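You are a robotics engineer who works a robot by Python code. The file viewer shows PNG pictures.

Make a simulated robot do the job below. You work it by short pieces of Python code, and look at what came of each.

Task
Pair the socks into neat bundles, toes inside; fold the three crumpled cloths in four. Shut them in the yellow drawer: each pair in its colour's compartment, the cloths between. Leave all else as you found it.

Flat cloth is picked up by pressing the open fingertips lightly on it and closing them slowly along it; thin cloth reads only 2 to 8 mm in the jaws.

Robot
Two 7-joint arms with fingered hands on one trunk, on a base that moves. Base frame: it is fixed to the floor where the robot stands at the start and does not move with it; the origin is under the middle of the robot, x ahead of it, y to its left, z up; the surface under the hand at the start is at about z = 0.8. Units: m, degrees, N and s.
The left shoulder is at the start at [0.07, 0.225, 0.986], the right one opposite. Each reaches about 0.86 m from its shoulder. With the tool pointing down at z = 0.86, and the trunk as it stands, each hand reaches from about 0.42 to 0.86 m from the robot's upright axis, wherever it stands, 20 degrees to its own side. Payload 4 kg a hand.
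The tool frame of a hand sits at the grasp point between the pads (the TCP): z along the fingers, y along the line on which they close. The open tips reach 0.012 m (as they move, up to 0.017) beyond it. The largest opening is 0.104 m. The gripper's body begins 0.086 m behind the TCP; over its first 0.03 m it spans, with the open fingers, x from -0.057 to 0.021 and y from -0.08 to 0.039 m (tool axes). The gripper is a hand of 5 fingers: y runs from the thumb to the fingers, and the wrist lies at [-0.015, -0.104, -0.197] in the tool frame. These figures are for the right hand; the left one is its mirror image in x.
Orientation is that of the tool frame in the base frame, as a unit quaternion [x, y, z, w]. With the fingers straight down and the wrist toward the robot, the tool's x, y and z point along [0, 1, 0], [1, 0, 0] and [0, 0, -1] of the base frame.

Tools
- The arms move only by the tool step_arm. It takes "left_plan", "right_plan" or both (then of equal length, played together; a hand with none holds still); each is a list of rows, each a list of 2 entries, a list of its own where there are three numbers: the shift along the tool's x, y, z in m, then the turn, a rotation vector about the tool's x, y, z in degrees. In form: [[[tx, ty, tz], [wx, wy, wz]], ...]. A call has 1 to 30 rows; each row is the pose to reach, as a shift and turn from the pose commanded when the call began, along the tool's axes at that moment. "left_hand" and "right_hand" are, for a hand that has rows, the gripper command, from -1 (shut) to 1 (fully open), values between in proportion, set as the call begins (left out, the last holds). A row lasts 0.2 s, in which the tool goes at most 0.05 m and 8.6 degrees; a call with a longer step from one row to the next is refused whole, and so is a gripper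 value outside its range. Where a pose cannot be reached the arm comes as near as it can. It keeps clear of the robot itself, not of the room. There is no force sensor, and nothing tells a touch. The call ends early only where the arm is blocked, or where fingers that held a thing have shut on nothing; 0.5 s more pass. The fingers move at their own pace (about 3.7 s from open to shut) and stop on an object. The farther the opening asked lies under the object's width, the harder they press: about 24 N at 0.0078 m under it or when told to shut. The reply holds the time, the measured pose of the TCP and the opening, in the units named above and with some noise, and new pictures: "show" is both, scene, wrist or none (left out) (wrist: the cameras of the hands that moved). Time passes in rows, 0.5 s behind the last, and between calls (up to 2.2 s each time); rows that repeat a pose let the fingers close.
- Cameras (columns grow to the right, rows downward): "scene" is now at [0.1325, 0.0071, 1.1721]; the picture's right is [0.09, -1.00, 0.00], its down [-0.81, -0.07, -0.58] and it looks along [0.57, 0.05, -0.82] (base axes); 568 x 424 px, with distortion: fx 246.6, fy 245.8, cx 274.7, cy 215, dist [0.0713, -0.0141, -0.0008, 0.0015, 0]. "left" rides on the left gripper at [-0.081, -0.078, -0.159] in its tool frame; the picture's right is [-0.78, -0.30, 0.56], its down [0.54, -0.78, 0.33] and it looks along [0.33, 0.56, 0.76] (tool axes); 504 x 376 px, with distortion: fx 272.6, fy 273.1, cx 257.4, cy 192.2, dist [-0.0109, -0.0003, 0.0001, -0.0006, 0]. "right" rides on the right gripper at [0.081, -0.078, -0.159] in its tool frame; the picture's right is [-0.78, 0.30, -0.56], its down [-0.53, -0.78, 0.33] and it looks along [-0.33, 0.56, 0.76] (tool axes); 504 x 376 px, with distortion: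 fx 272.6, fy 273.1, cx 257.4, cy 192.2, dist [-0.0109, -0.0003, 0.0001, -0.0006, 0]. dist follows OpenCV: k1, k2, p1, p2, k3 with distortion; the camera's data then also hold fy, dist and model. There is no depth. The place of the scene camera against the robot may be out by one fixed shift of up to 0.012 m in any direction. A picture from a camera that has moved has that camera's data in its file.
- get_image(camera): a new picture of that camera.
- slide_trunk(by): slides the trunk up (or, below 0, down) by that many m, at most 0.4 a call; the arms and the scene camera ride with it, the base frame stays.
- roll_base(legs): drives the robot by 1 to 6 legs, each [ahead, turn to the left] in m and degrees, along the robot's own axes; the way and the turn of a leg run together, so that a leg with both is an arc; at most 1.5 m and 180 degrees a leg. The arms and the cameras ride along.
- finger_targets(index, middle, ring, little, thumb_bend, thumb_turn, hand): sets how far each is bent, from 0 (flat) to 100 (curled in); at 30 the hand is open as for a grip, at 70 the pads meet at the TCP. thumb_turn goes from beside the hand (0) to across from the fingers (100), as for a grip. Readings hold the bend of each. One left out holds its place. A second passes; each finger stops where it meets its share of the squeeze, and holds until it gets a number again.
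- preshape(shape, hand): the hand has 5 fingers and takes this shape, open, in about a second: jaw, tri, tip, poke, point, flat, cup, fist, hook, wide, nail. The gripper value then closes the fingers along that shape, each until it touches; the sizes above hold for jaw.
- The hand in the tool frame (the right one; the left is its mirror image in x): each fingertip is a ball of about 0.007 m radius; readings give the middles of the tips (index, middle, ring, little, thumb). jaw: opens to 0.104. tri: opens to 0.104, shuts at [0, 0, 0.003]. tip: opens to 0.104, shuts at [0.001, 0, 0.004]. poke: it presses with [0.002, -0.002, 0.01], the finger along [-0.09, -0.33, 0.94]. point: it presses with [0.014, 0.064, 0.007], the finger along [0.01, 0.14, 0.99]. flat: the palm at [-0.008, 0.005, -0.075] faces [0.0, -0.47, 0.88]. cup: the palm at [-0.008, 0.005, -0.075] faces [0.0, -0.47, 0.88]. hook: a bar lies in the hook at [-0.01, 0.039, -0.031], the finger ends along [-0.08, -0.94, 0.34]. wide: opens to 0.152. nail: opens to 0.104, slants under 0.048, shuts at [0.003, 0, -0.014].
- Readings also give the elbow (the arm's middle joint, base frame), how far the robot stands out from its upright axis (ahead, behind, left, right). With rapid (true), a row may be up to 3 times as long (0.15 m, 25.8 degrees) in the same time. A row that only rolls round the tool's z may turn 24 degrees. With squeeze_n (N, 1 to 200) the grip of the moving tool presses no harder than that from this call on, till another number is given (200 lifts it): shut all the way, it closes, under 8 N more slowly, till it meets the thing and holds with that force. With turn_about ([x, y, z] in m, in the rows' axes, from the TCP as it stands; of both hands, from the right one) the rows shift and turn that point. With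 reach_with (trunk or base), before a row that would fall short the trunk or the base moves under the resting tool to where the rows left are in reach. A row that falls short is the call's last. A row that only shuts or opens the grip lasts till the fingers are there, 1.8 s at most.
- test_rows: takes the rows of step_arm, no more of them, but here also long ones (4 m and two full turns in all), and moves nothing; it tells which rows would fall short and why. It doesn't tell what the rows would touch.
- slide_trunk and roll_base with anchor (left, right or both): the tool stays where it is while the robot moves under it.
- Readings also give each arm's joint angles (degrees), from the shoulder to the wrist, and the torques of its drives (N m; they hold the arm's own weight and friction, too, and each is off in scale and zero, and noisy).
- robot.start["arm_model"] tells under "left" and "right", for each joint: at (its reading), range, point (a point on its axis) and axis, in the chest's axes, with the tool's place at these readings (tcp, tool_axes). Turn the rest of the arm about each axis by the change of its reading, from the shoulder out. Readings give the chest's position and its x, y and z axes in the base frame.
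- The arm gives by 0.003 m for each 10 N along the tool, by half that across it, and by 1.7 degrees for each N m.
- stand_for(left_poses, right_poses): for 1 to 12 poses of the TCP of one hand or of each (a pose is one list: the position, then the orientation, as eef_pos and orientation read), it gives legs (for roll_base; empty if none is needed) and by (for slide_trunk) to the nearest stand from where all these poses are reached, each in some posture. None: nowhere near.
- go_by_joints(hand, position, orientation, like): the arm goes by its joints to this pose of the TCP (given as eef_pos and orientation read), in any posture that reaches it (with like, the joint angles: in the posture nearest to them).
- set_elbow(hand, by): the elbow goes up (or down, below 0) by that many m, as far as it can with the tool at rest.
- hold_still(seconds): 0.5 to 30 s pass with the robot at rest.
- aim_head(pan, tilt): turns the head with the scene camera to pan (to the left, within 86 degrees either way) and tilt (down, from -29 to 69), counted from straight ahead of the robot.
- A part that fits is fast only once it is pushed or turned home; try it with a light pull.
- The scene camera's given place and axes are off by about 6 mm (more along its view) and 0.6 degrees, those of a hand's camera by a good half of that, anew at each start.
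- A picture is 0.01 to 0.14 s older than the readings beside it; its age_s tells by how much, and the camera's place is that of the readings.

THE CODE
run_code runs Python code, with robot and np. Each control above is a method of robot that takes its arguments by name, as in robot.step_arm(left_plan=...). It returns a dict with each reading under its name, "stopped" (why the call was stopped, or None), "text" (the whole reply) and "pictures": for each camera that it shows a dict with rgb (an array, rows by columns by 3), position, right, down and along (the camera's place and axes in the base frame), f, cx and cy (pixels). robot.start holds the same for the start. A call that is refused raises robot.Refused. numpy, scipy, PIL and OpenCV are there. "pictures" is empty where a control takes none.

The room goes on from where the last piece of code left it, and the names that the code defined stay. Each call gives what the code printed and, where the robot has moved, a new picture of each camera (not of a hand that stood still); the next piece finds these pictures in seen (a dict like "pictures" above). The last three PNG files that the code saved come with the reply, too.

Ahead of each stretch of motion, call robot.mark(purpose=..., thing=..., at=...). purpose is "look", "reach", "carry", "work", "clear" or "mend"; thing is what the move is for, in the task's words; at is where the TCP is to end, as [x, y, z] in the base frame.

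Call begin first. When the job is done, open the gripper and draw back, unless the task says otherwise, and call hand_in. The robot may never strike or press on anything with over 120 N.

Request:
begin()

```text
The code runs in /workdir/runs/start0.
time: 0.0
left_eef_pos: [0.4298, 0.2744, 0.9207]
left_orientation: [0.707, 0.707, 0.001, 0.001]
left_gripper_width: 0.1037
left_shape: jaw
left_bend: [30.0, 30.0, 30.0, 30.0, 30.0, 97.0]
left_fingertips: [[-0.006, 0.0577, 0.0029], [0.0112, 0.0591, 0.0044], [0.0277, 0.0604, 0.0003], [0.0431, 0.0566, -0.0193], [-0.0001, -0.0587, 0.0011]]
left_joint angles: [-7.4, 118.4, 25.6, 132.7, 90.3, -60.3, 59.3]
left_joint torques: [4.52, 6.95, 5.65, -3.4, -0.56, 0.2, 0.23]
left_elbow: [0.109, 0.511, 1.147]
right_eef_pos: [0.5769, -0.1561, 0.8399]
right_orientation: [0.707, 0.707, -0.001, -0.001]
right_gripper_width: 0.1037
right_shape: jaw
right_bend: [30.0, 30.0, 30.0, 30.0, 30.0, 97.0]
right_fingertips: [[0.0057, 0.0583, 0.0026], [-0.0111, 0.0588, 0.0042], [-0.0289, 0.059, 0.0001], [-0.043, 0.0566, -0.0187], [0.0001, -0.0589, 0.0026]]
right_joint angles: [67.4, 35.8, -51.0, 107.8, -134.0, 98.4, -128.0]
right_joint torques: [15.28, 1.43, 5.51, 1.06, -0.62, -0.47, 0.03]
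right_elbow: [0.33, -0.406, 0.891]
trunk travel left (down, up): [-0.481, 0.459]
robot x, y, heading: [-0.0001, -0.0011, -0.4]
stands out: [0.65, 0.27, 0.59, 0.48]
chest position: [0.0001, -0.0001, 0.9859]
chest axes: [[1.0, 0.0, -0.0001], [0.0, 1.0, -0.0001], [0.0001, 0.0001, 1.0]]
head pan, tilt: [5.0, 54.8]
at 0 s; pictures: scene, right, left
```

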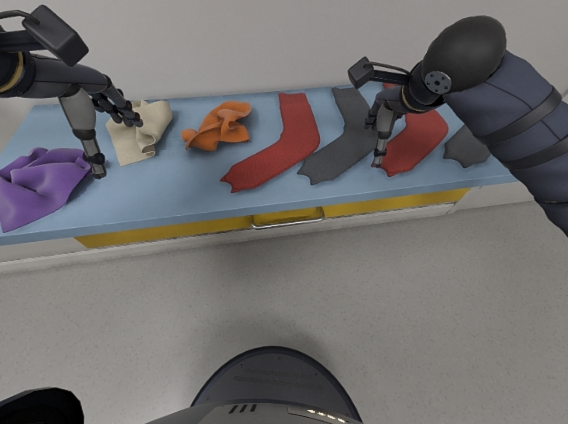

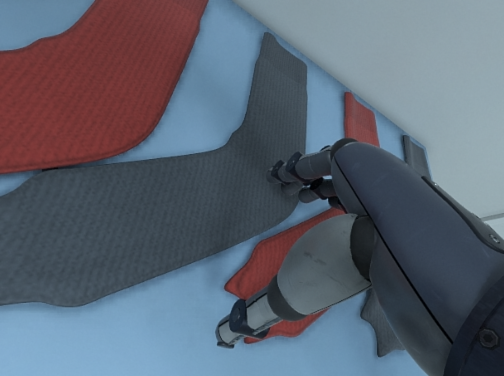

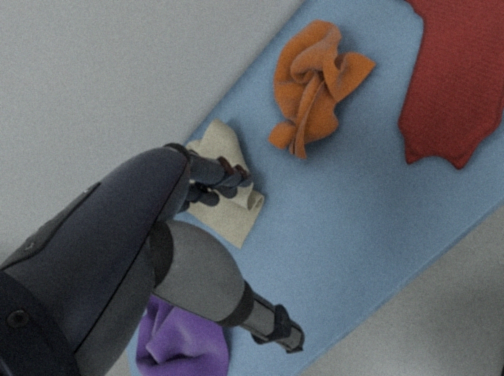

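```python
import numpy as np, json, cv2
from PIL import Image
s=robot.start
for k,v in s.items():
    if k not in('pictures','text'): print(k, v)
for k,p in s['pictures'].items():
    print(k,{a:b for a,b in p.items() if a!='rgb'})
im=Image.fromarray(s['pictures']['scene']['rgb']); im.resize((im.width*3,im.height*3),Image.LANCZOS).save('scene.png')
print([m for m in dir(robot) if not m.startswith('_')])
```

```text
stopped None
time 0.0
left_eef_pos [0.4298, 0.2744, 0.9207]
left_orientation [0.707, 0.707, 0.001, 0.001]
left_gripper_width 0.1037
left_shape jaw
left_bend [30.0, 30.0, 30.0, 30.0, 30.0, 97.0]
left_fingertips [[-0.006, 0.0577, 0.0029], [0.0112, 0.0591, 0.0044], [0.0277, 0.0604, 0.0003], [0.0431, 0.0566, -0.0193], [-0.0001, -0.0587, 0.0011]]
left_joint angles [-7.4, 118.4, 25.6, 132.7, 90.3, -60.3, 59.3]
left_joint torques [4.52, 6.95, 5.65, -3.4, -0.56, 0.2, 0.23]
left_elbow [0.109, 0.511, 1.147]
right_eef_pos [0.5769, -0.1561, 0.8399]
right_orientation [0.707, 0.707, -0.001, -0.001]
right_gripper_width 0.1037
right_shape jaw
right_bend [30.0, 30.0, 30.0, 30.0, 30.0, 97.0]
right_fingertips [[0.0057, 0.0583, 0.0026], [-0.0111, 0.0588, 0.0042], [-0.0289, 0.059, 0.0001], [-0.043, 0.0566, -0.0187], [0.0001, -0.0589, 0.0026]]
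right_joint angles [67.4, 35.8, -51.0, 107.8, -134.0, 98.4, -128.0]
right_joint torques [15.28, 1.43, 5.51, 1.06, -0.62, -0.47, 0.03]
right_elbow [0.33, -0.406, 0.891]
trunk travel left (down, up) [-0.481, 0.459]
robot x, y, heading [-0.0001, -0.0011, -0.4]
stands out [0.65, 0.27, 0.59, 0.48]
chest position [0.0001, -0.0001, 0.9859]
chest axes [[1.0, 0.0, -0.0001], [0.0, 1.0, -0.0001], [0.0001, 0.0001, 1.0]]
head pan, tilt [5.0, 54.8]
arm_model {'left': {'at': [-7.36, 118.4, 25.61, 132.67, 90.35, -60.29, 59.33], 'range': [[-66.0, 170.0], [-23.0, 147.0], [-147.0, 147.0], [2.0, 144.0], [-164.0, 164.0], [-115.0, 115.0], [-172.0, 172.0]], 'point': [[0.0699, 0.1549, 0.0001], [0.0699, 0.2249, 0.0001], [0.0759, 0.312, 0.0468], [0.1088, 0.5111, 0.161], [0.1872, 0.4471, 0.1589], [0.3246, 0.2896, 0.132], [0.3579, 0.2895, 0.0882]], 'axis': [[0.0, -1.0, -0.0001], [0.9918, 0.0, -0.128], [-0.0609, -0.8796, -0.4718], [0.3271, 0.429, -0.842], [-0.6521, 0.7473, 0.1274], [-0.6858, -0.51, -0.5191], [-0.6037, 0.0004, 0.7972]], 'slides': [False, False, False, False, False, False, False], 'tcp': [0.4296, 0.2745, -0.065], 'tool_axes': [[0.0004, 1.0, -0.0003], [1.0, -0.0004, 0.0024], [0.0024, -0.0003, -1.0]]}, 'right': {'at': [67.4, 35.78, -50.96, 107.85, -133.98, 98.36, -128.03], 'range': [[-66.0, 170.0], [-23.0, 147.0], [-147.0, 147.0], [2.0, 144.0], [-164.0, 164.0], [-115.0, 115.0], [-172.0, 172.0]], 'point': [[0.0699, -0.1551, 0.0001], [0.0699, -0.2251, 0.0001], [0.144, -0.283, -0.0308], [0.3302, -0.4054, -0.0947], [0.3882, -0.3354, -0.0502], [0.4725, -0.1712, 0.0516], [0.5056, -0.1712, 0.0077]], 'axis': [[0.0, -1.0, -0.0001], [-0.3842, 0.0001, -0.9232], [0.749, -0.5847, -0.3117], [-0.0416, -0.5111, 0.8585], [0.3999, 0.7789, 0.4831], [-0.63, 0.6164, -0.4724], [0.6005, 0.0009, -0.7996]], 'slides':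 [False, False, False, False, False, False, False], 'tcp': [0.5767, -0.156, -0.1458], 'tool_axes': [[-0.0002, 1.0, 0.001], [1.0, 0.0002, -0.0016], [-0.0016, 0.001, -1.0]]}}
scene {'position': array([0.1325, 0.0071, 1.1721]), 'right': array([ 8.690e-02, -9.962e-01,  1.000e-04]), 'down': array([-0.8144, -0.0711, -0.576 ]), 'along': array([ 0.5738,  0.05  , -0.8175]), 'f': 246.6, 'cx': 274.7, 'cy': 215.0, 'fy': 245.8, 'dist': array([ 0.0713, -0.0141, -0.0008,  0.0015,  0.    ]), 'model': 'radial', 'age_s': 0.05}
right {'position': array([ 0.4988, -0.0752,  0.9993]), 'right': array([ 0.2981, -0.7767,  0.5548]), 'down': array([-0.7769, -0.5351, -0.3319]), 'along': array([ 0.5547, -0.332 , -0.7629]), 'f': 272.6, 'cx': 257.4, 'cy': 192.2, 'fy': 273.1, 'dist': array([-0.0109, -0.0003,  0.0001, -0.0006,  0.    ]), 'model': 'radial', 'age_s': 0.047}
left {'position': array([0.3511, 0.1929, 1.0794]), 'right': array([-0.2946, -0.7758, -0.558 ]), 'down': array([-0.7763,  0.5347, -0.3337]), 'along': array([ 0.5572,  0.3349, -0.7598]), 'f': 272.6, 'cx': 257.4, 'cy': 192.2, 'fy': 273.1, 'dist': array([-0.0109, -0.0003,  0.0001, -0.0006,  0.    ]), 'model': 'radial', 'age_s': 0.033}
['Refused', 'start']
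at 0 s; pictures: scene.png
```

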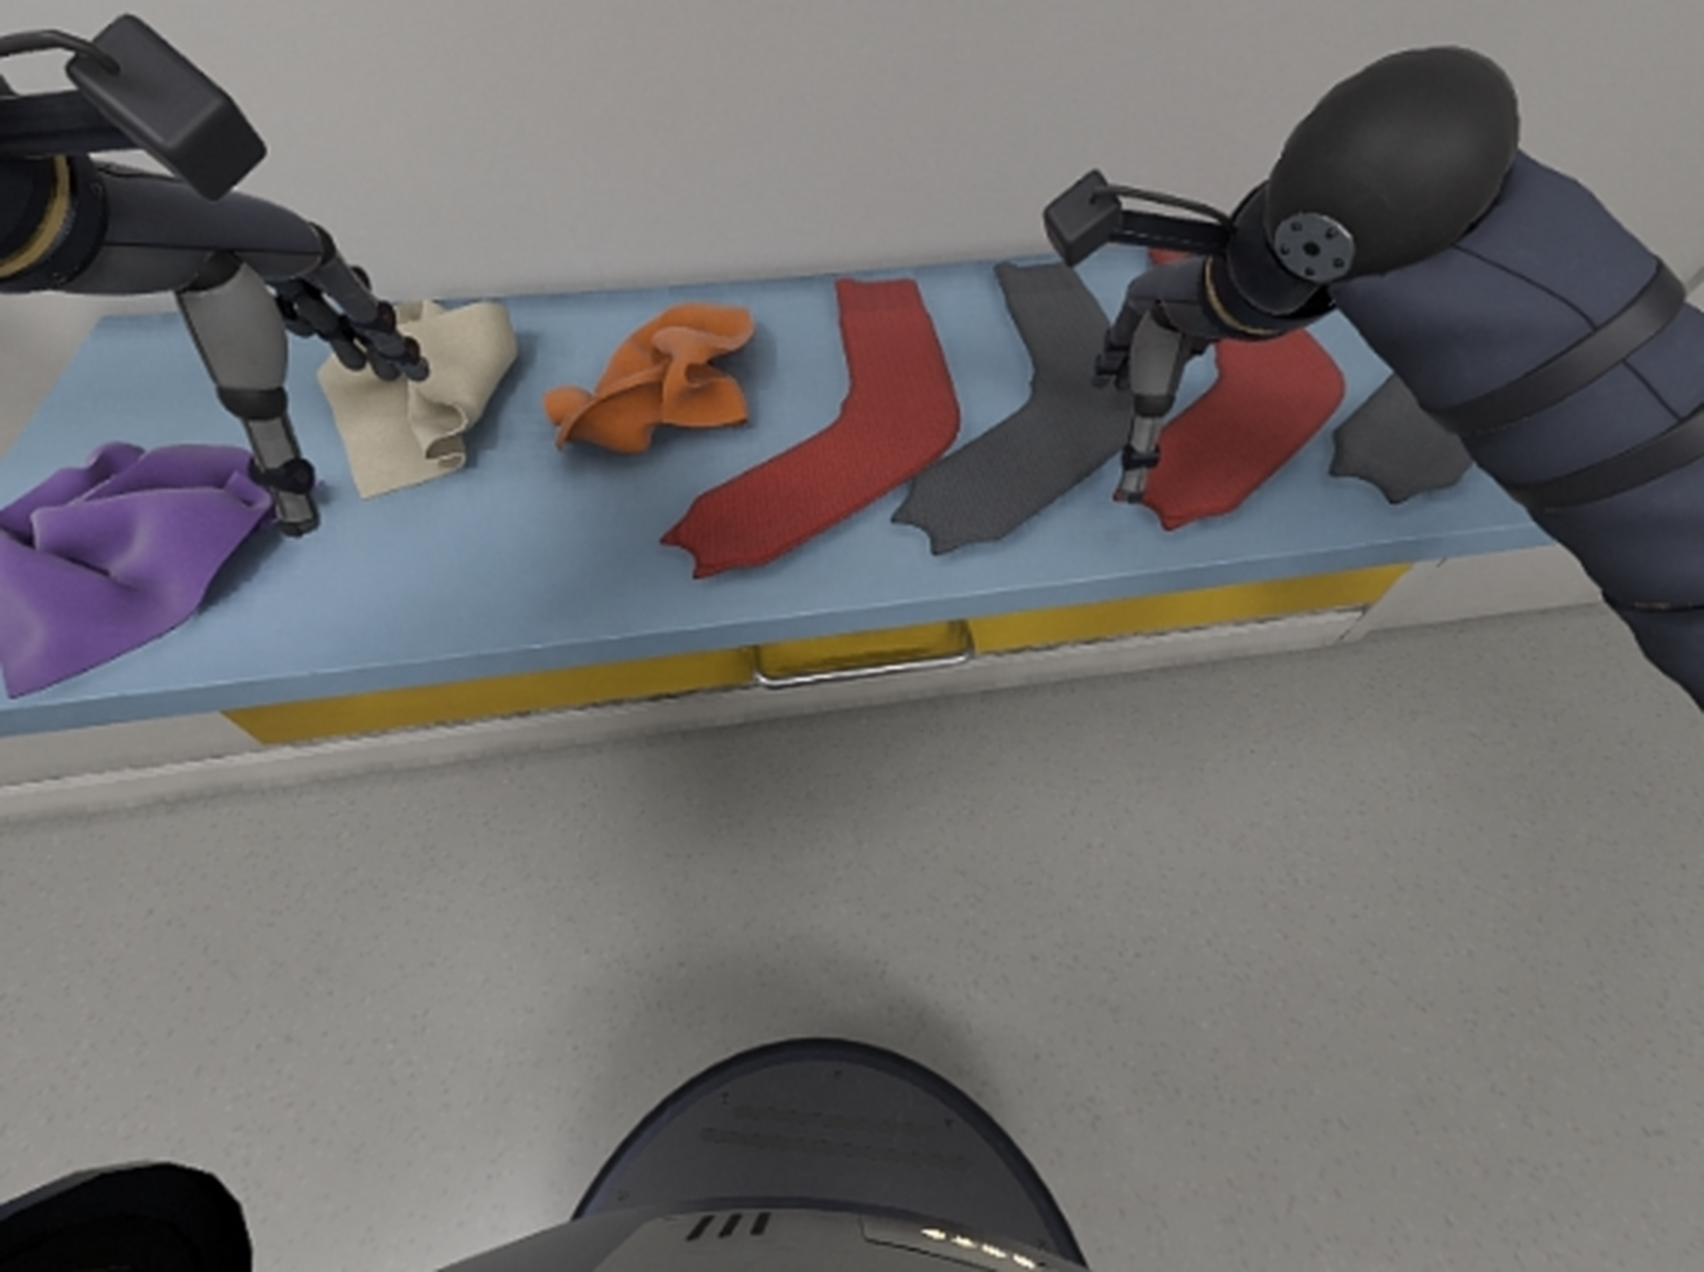

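```python
from scipy.spatial.transform import Rotation as Rot, Slerp
from PIL import ImageDraw
def Kd(p): return np.array([[p['f'],0,p['cx']],[0,p.get('fy',p['f']),p['cy']],[0,0,1.]]), np.array(p.get('dist',np.zeros(5)),float)
def Rc(p):
    M=np.array([p['right'],p['down'],p['along']],float); u,_,v=np.linalg.svd(M); return u@v
def proj(p,X):
    X=np.atleast_2d(np.array(X,float)); c=(X-p['position'])@Rc(p).T
    K,d=Kd(p); x=c[:,0]/c[:,2]; y=c[:,1]/c[:,2]; r2=x*x+y*y
    k=1+d[0]*r2+d[1]*r2*r2+d[4]*r2**3
    xd=x*k+2*d[2]*x*y+d[3]*(r2+2*x*x); yd=y*k+d[2]*(r2+2*y*y)+2*d[3]*x*y
    uv=np.stack([K[0,0]*xd+K[0,2],K[1,1]*yd+K[1,2]],1)
    uv[(c[:,2]<0.01)|(r2>3.0)]=-1e4
    return uv
def ray(p,uv):
    K,d=Kd(p); uv=np.array(uv,float).reshape(-1,1,2)
    n=cv2.undistortPointsIter(uv,K,d,None,None,(3,50,1e-9)).reshape(-1,2)
    r=np.c_[n,np.ones(len(n))]@Rc(p); return r/np.linalg.norm(r,axis=1,keepdims=True)
def bp(p,uv,z):
    r=ray(p,uv); t=(z-p['position'][2])/r[:,2]; return p['position']+r*t[:,None]
def tri(*obs):
    A=np.zeros((3,3));b=np.zeros(3);L=[]
    for p,uv in obs:
        r=ray(p,uv)[0]; M=np.eye(3)-np.outer(r,r); A+=M;b+=M@p['position'];L.append((M,p['position']))
    X=np.linalg.solve(A,b); return X.round(4),[round(float(np.linalg.norm(M@(X-o))),4) for M,o in L]
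def big(p,name,k=3,box=None):
    im=Image.fromarray(p['rgb'])
    if box: im=im.crop(box)
    im.resize((int(im.width*k),int(im.height*k)),Image.BICUBIC).save(name)
def ortho(p,name,x0,x1,y0,y1,z,res=0.001,grid=0.05,pts=None,gain=1.0):
    xs=np.arange(x1,x0,-res); ys=np.arange(y1,y0,-res)
    X,Y=np.meshgrid(xs,ys,indexing='ij')
    uv=proj(p,np.c_[X.ravel(),Y.ravel(),np.full(X.size,z)]).astype(np.float32)
    o=cv2.remap(p['rgb'],uv[:,0].reshape(X.shape),uv[:,1].reshape(X.shape),cv2.INTER_CUBIC)
    raw=o.copy()
    o=np.clip(o.astype(float)*gain,0,255).astype(np.uint8)
    im=Image.fromarray(o); d=ImageDraw.Draw(im,'RGBA')
    if grid:
        for gx in np.arange(np.ceil(x0/grid-1e-6)*grid,x1,grid):
            r=(x1-gx)/res; d.line([(0,r),(im.width,r)],fill=(255,255,255,70)); d.text((2,r),'%.2f'%gx,fill=(255,255,0,255))
        for gy in np.arange(np.ceil(y0/grid-1e-6)*grid,y1,grid):
            c=(y1-gy)/res; d.line([(c,0),(c,im.height)],fill=(255,255,255,70)); d.text((c+1,2),'%.2f'%gy,fill=(255,255,0,255))
    if pts is not None:
        for q in pts:
            c=(y1-q[1])/res; r=(x1-q[0])/res; d.ellipse([c-3,r-3,c+3,r+3],outline=(0,255,0,255))
    if name: im.save(name)
    return raw
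P0=robot.start['pictures']
big(P0['right'],'r.png'); big(P0['left'],'l.png')
ortho(P0['scene'],'o.png',0.3,0.9,-0.7,0.8,0.8)
```

```text
at 0 s; pictures: r.png, l.png, o.png
```

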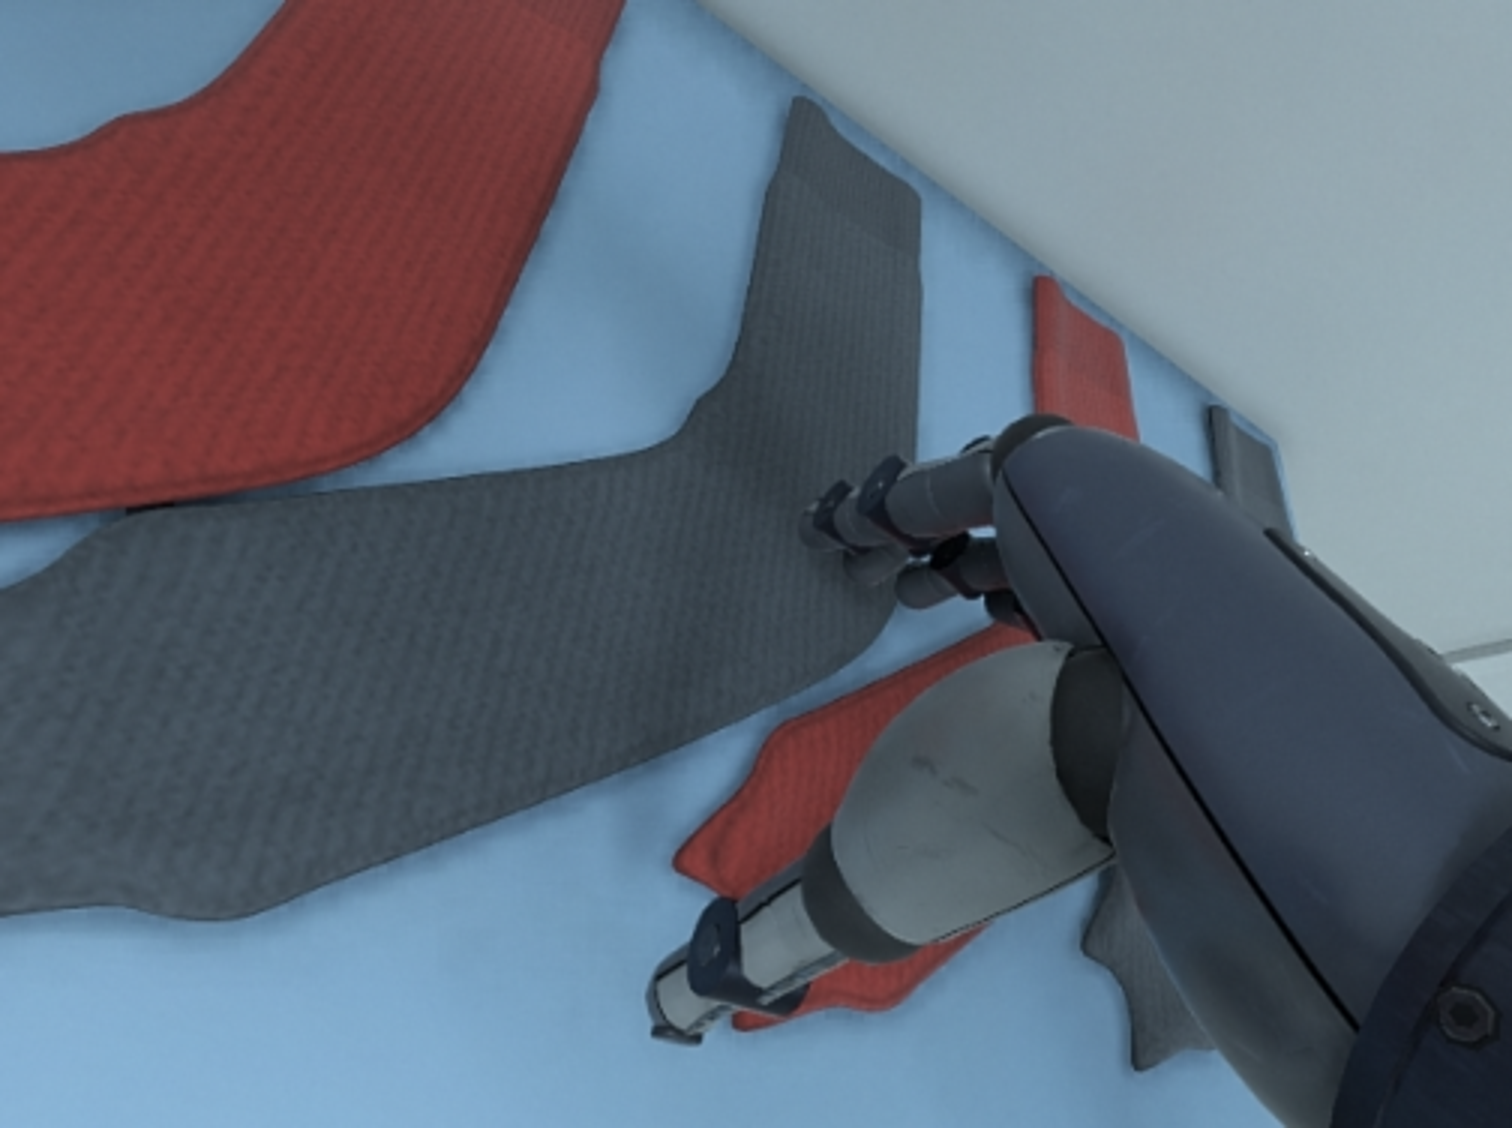

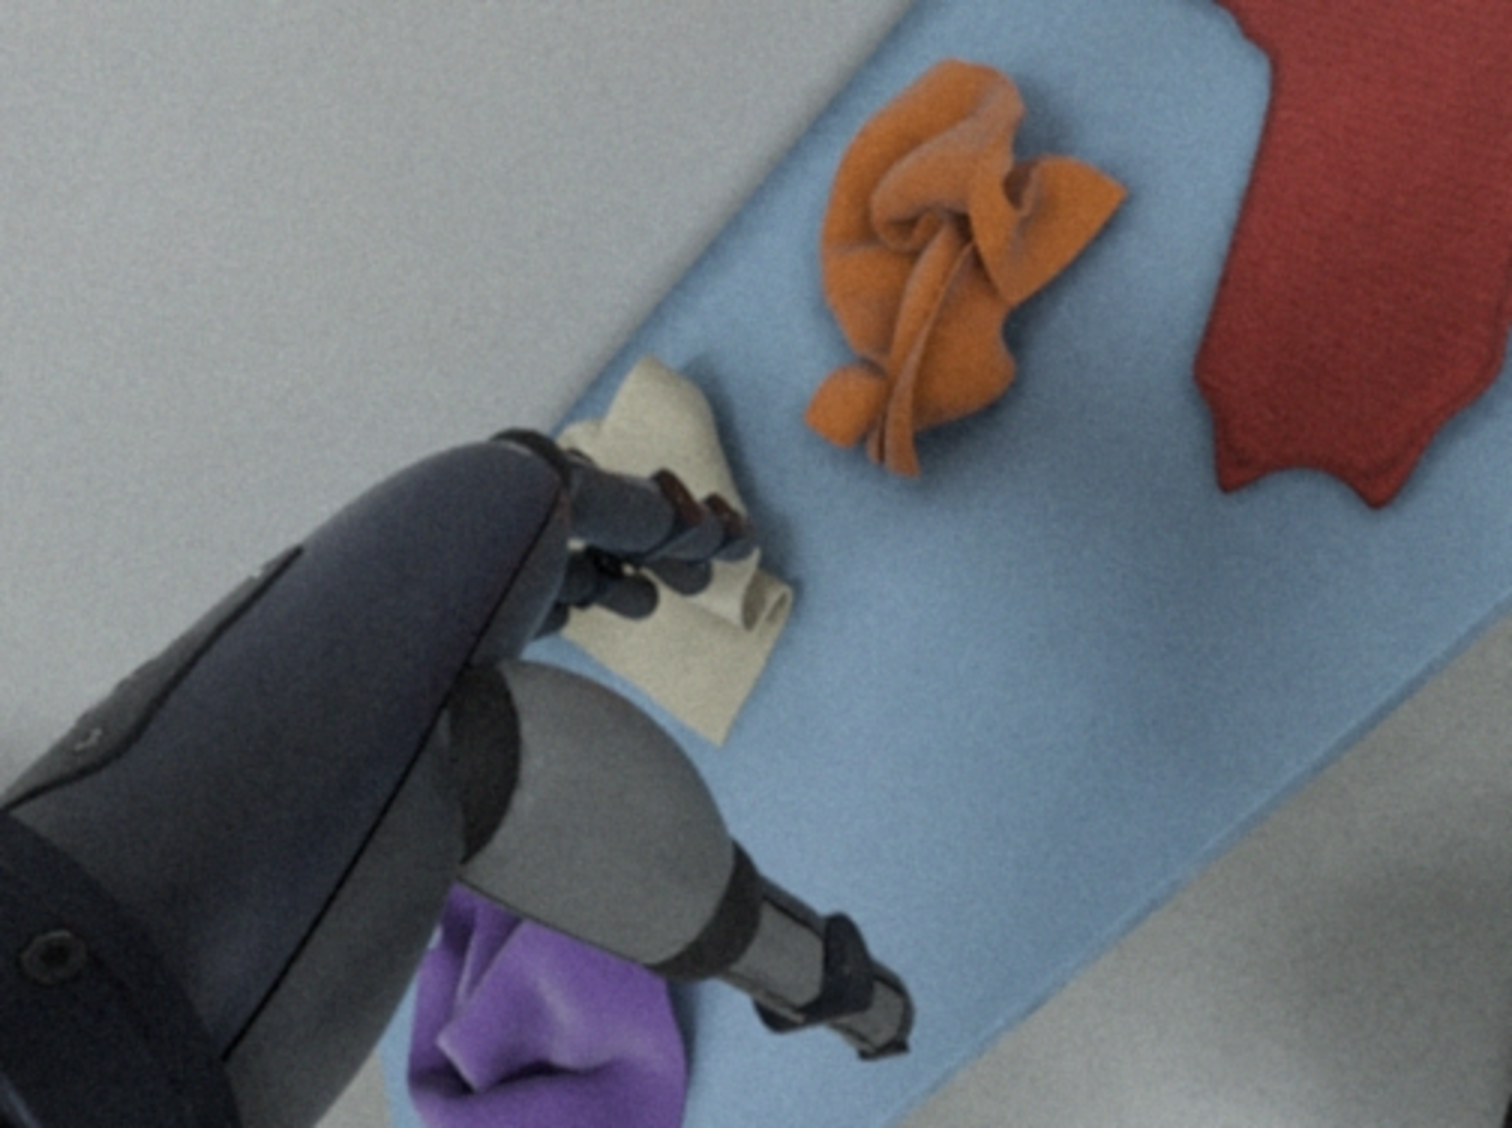

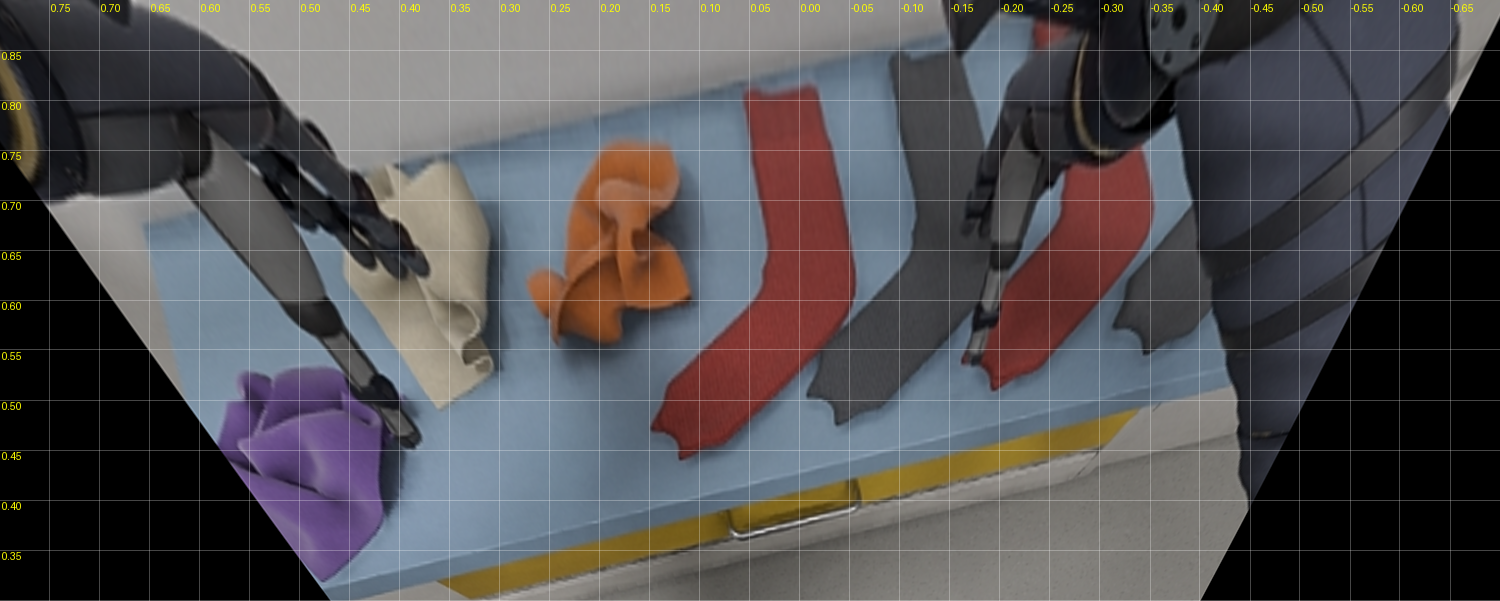

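```python
def u3(x,y,k=3,o=(0,0)): return ((x+0.5)/k-0.5+o[0],(y+0.5)/k-0.5+o[1])
S,R_,L_=P0['scene'],P0['right'],P0['left']
print('red toe a',tri((S,u3(661,542)),(L_,u3(1226,490))))
print('red toe b',tri((S,u3(696,577)),(L_,u3(1380,505))))
print('beige c',tri((S,u3(363,498)),(L_,u3(722,744))))
print('orange c',tri((S,u3(748,422)),(L_,u3(1127,190))))
print('grey cuff l',tri((S,u3(997,265)),(R_,u3(797,97))))
print('red2 toe b',tri((S,u3(1168,529)),(R_,u3(735,1027))))
print('grey2 toe a',tri((S,u3(1331,474)),(R_,u3(1084,950))))
print('grey2 toe b',tri((S,u3(1394,502)),(R_,u3(1138,1070))))
print('red2 cuff',tri((S,u3(1150,252)),(R_,u3(1036,277))))
for n,p in(('R',R_),('L',L_),('S',S)):
    for h in ('left','right'):
        Rm=Rot.from_quat(s[h+'_orientation']).as_matrix(); T=np.array(s[h+'_eef_pos'])+np.array(s[h+'_fingertips'])@Rm.T
        print(n,h,(proj(p,T)*3+1).round(0).tolist())
```

```text
red toe a (array([0.4824, 0.1514, 0.7897]), [0.0025, 0.0025])
red toe b (array([0.4514, 0.1208, 0.7911]), [0.0022, 0.0022])
beige c (array([0.5066, 0.3763, 0.7843]), [0.0002, 0.0002])
orange c (array([0.6144, 0.1088, 0.7947]), [0.0046, 0.0046])
grey cuff l (array([ 0.8314, -0.0891,  0.8128]), [0.0061, 0.0061])
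red2 toe b (array([ 0.5232, -0.2013,  0.7889]), [0.0015, 0.0015])
grey2 toe a (array([ 0.5886, -0.3261,  0.7918]), [0.0046, 0.0046])
grey2 toe b (array([ 0.5595, -0.3574,  0.7936]), [0.0043, 0.0043])
red2 cuff (array([ 0.89  , -0.2383,  0.7988]), [0.0069, 0.0069])
R left [[-29999.0, -29999.0], [-29999.0, -29999.0], [-29999.0, -29999.0], [-29999.0, -29999.0], [-29999.0, -29999.0]]
R right [[806.0, 534.0], [849.0, 568.0], [904.0, 596.0], [986.0, 608.0], [665.0, 994.0]]
L left [[742.0, 535.0], [697.0, 567.0], [644.0, 589.0], [557.0, 607.0], [876.0, 993.0]]
L right [[-29999.0, -29999.0], [-29999.0, -29999.0], [-29999.0, -29999.0], [-29999.0, -29999.0], [-29999.0, -29999.0]]
S left [[415.0, 358.0], [386.0, 356.0], [354.0, 346.0], [301.0, 314.0], [301.0, 501.0]]
S right [[1098.0, 367.0], [1121.0, 370.0], [1148.0, 365.0], [1180.0, 344.0], [1128.0, 477.0]]
at 0 s; pictures: none, as the robot has not moved
```

```python
from scipy.optimize import least_squares
AM=robot.start['arm_model']
def fk(h,q,full=False):
    m=AM[h]; R=np.eye(3); t=np.zeros(3); pts=[];axs=[]
    for i in range(7):
        a=np.array(m['axis'][i]); a=a/np.linalg.norm(a); p=np.array(m['point'][i])
        pts.append(R@p+t); axs.append(R@a)
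        th=np.radians(q[i]-m['at'][i]); Kx=np.array([[0,-a[2],a[1]],[a[2],0,-a[0]],[-a[1],a[0],0]])
        Ri=np.eye(3)+np.sin(th)*Kx+(1-np.cos(th))*Kx@Kx
        t=t+R@(p-Ri@p); R=R@Ri
    P=R@np.array(m['tcp'])+t; A=R@np.array(m['tool_axes']).T
    return (P,A,np.array(pts),np.array(axs)) if full else (P,A)
def jac(h,q):
    P,A,pts,axs=fk(h,q,True); return np.r_[np.cross(axs,P-pts).T,axs.T]
def ik(h,P,A,q0,it=60):
    rg=np.array(AM[h]['range']); q=np.array(q0,float)
    for _ in range(it):
        p,a,pts,axs=fk(h,q,True)
        e=np.r_[P-p,0.2*Rot.from_matrix(A@a.T).as_rotvec()]
        if np.linalg.norm(e)<3e-4: break
        J=np.r_[np.cross(axs,p-pts).T,0.2*axs.T]
        w=np.ones(7)
        for _k in range(2):
            Jw=J*w; dq=np.degrees(w*(Jw.T@np.linalg.solve(Jw@Jw.T+1e-4*np.eye(6),e)))
            w[((q>=rg[:,1]-2)&(dq>0))|((q<=rg[:,0]+2)&(dq<0))]=0
        dq*=min(1,15/max(1e-9,np.abs(dq).max())); q=np.clip(q+dq,rg[:,0]+2,rg[:,1]-2)
    return q,np.linalg.norm(e)
R0=np.array([[0,1,0],[1,0,0],[0,0,-1.]]).T
def Rz(d): return Rot.from_euler('z',d,degrees=True).as_matrix()
qr=AM['right']['at']
for dz in (0,0.12,0.22,0.3):
  for yaw in (0,45,90):
    print('dz',dz,'yaw',yaw)
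    for x in (0.8,0.72,0.6,0.45,0.38,0.3):
        print('  ',x,''.join('#' if min(ik('right',np.array([x,y,0.80-0.986-dz]),Rz(yaw)@R0,q0)[1] for q0 in (qr,AM['left']['at'][:2]+[-25,120,-90,-60,-60]))<1e-3 else '.' for y in np.arange(0.3,-0.61,-0.1)))
```

```text
dz 0 yaw 0
   0.8 ....##....
   0.72 ..######..
   0.6 .#######.#
   0.45 .#########
   0.38 .###...###
   0.3 ..#.....##
dz 0 yaw 45
   0.8 ..........
   0.72 ..........
   0.6 .####..##.
   0.45 ##########
   0.38 ##########
   0.3 .##....###
dz 0 yaw 90
   0.8 ..........
   0.72 ..........
   0.6 ..........
   0.45 ........##
   0.38 ........##
   0.3 ####....##
dz 0.12 yaw 0
   0.8 .....#....
   0.72 ..######..
   0.6 .########.
   0.45 .#########
   0.38 .####.####
   0.3 .###...###
dz 0.12 yaw 45
   0.8 ..........
   0.72 ..........
   0.6 .####.##..
   0.45 ##########
   0.38 ##########
   0.3 .##...####
dz 0.12 yaw 90
   0.8 ..........
   0.72 ..........
   0.6 ..........
   0.45 ......###.
   0.38 .##..#####
   0.3 ##########
dz 0.22 yaw 0
   0.8 ..........
   0.72 ...####...
   0.6 ..######..
   0.45 .#########
   0.38 .####.#.##
   0.3 .####.#.##
dz 0.22 yaw 45
   0.8 ..........
   0.72 ..........
   0.6 .####.....
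   0.45 .#####.#..
   0.38 #########.
   0.3 ###.######
dz 0.22 yaw 90
   0.8 ..........
   0.72 ..........
   0.6 ..........
   0.45 ..........
   0.38 .###......
   0.3 #####.###.
dz 0.3 yaw 0
   0.8 ..........
   0.72 ....###...
   0.6 ..######..
   0.45 .####..###
   0.38 .###...###
   0.3 .###...#.#
dz 0.3 yaw 45
   0.8 ..........
   0.72 ..........
   0.6 ..######..
   0.45 .######..#
   0.38 .#..###...
   0.3 .#...##...
dz 0.3 yaw 90
   0.8 ..........
   0.72 ..........
   0.6 ..........
   0.45 ..........
   0.38 ..##......
   0.3 #####.....
at 0 s; pictures: none, as the robot has not moved
```

```python
ql=AM['left']['at']
print(fk('right',ql)); 
qa=np.array(qr); qb=qa.copy(); qb[4]+=180; qb[5]*=-1; qb[6]+=180
print(fk('right',qb)[0],fk('right',qa)[0])
seedsB=[qb,np.array(ql),np.array([40,70,-10,100,60,-80,50]),np.array([20,40,-10,100,60,-80,50])]
def best(h,P,A,seeds):
    r=[ik(h,P,A,q0) for q0 in seeds]; return min(r,key=lambda t:t[1])
for dz in (0.05,0.15,0.25):
  for yaw in (-45,0,45,90,135):
    print('dz',dz,'yaw',yaw)
    for x in (0.72,0.6,0.45,0.35):
        print('  ',x,''.join('#' if best('right',np.array([x,y,0.80-0.986-dz]),Rz(yaw)@R0,seedsB)[1]<1e-3 else '.' for y in np.arange(0.3,-0.61,-0.1)))
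```

```text
(array([ 0.42948175, -0.27442578, -0.06509151]), array([[-4.41783618e-04,  9.99998325e-01,  2.39960761e-03],
       [ 1.00000018e+00,  4.38499019e-04,  7.03037976e-04],
       [ 7.01658937e-04,  2.39971511e-03, -9.99998654e-01]]))
[ 0.5765238  -0.15590253 -0.14585799] [ 0.5767 -0.156  -0.1458]
dz 0.05 yaw -45
   0.72 ...######.
   0.6 ..########
   0.45 ..########
   0.35 ..###...##
dz 0.05 yaw 0
   0.72 ..#######.
   0.6 .#########
   0.45 .#########
   0.35 .###...###
dz 0.05 yaw 45
   0.72 ..#####...
   0.6 .########.
   0.45 ##########
   0.35 .###..####
dz 0.05 yaw 90
   0.72 ..........
   0.6 .#######..
   0.45 ##########
   0.35 ##########
dz 0.05 yaw 135
   0.72 ..........
   0.6 ...####...
   0.45 .########.
   0.35 .#########
dz 0.15 yaw -45
   0.72 ....#####.
   0.6 ..########
   0.45 ..########
   0.35 ..####.###
dz 0.15 yaw 0
   0.72 ...######.
   0.6 .#########
   0.45 .#########
   0.35 .####..###
dz 0.15 yaw 45
   0.72 ...####...
   0.6 .########.
   0.45 ##########
   0.35 ##########
dz 0.15 yaw 90
   0.72 ..........
   0.6 ..######..
   0.45 ##########
   0.35 ##########
dz 0.15 yaw 135
   0.72 ..........
   0.6 ....##....
   0.45 .########.
   0.35 .#########
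dz 0.25 yaw -45
   0.72 ....####..
   0.6 ...#######
   0.45 ..########
   0.35 ..########
dz 0.25 yaw 0
   0.72 ...#####..
   0.6 ..########
   0.45 .#########
   0.35 .#########
dz 0.25 yaw 45
   0.72 ....##....
   0.6 .########.
   0.45 .#########
   0.35 ##########
dz 0.25 yaw 90
   0.72 ..........
   0.6 ..#####...
   0.45 .########.
   0.35 ##########
dz 0.25 yaw 135
   0.72 ..........
   0.6 ..........
   0.45 ..#######.
   0.35 .#########
at 0 s; pictures: none, as the robot has not moved
```

```python
robot.mark(purpose="look",thing="socks",at=[0.577,-0.156,0.99])
r=robot.slide_trunk(by=0.15)
P1={c:robot.get_image(camera=c)['pictures'][c] for c in('scene','left','right')}
r=robot.aim_head(pan=-35,tilt=52)
print(r['text'])
P1['scene2']=r['pictures']['scene']
big(P1['scene'],'a.png'); big(P1['scene2'],'b.png'); big(P1['right'],'c.png')
```

```text
time: 3.9
left_eef_pos: [0.43, 0.2745, 1.0704]
left_orientation: [0.707, 0.707, 0.001, 0.001]
left_gripper_width: 0.1037
left_shape: jaw
left_bend: [30.0, 30.0, 30.0, 30.0, 30.0, 97.0]
left_fingertips: [[-0.006, 0.0577, 0.0029], [0.0112, 0.0591, 0.0044], [0.0277, 0.0604, 0.0003], [0.0431, 0.0566, -0.0193], [-0.0001, -0.0587, 0.0011]]
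left_joint angles: [-7.4, 118.4, 25.6, 132.7, 90.3, -60.2, 59.3]
left_joint torques: [4.5, 6.87, 5.64, -3.39, -0.55, 0.2, 0.2]
left_elbow: [0.109, 0.511, 1.297]
right_eef_pos: [0.5769, -0.1557, 0.9899]
right_orientation: [0.707, 0.707, -0.001, -0.001]
right_gripper_width: 0.1037
right_shape: jaw
right_bend: [30.0, 30.0, 30.0, 30.0, 30.0, 97.0]
right_fingertips: [[0.0057, 0.0583, 0.0026], [-0.0111, 0.0588, 0.0042], [-0.0289, 0.059, 0.0001], [-0.043, 0.0566, -0.0187], [0.0001, -0.0589, 0.0026]]
right_joint angles: [67.4, 35.7, -51.0, 107.8, -134.0, 98.4, -128.0]
right_joint torques: [15.44, 1.54, 5.61, 0.94, -0.6, -0.47, 0.02]
right_elbow: [0.331, -0.405, 1.041]
trunk travel left (down, up): [-0.631, 0.309]
robot x, y, heading: [-0.0001, -0.0011, -0.4]
stands out: [0.65, 0.27, 0.59, 0.48]
chest position: [0.0002, -0.0001, 1.1359]
chest axes: [[1.0, 0.0, -0.0002], [0.0, 1.0, -0.0001], [0.0002, 0.0001, 1.0]]
head pan, tilt: [-35.0, 51.9]
at 4 s; pictures: scene, right, left, a.png, b.png, c.png
```

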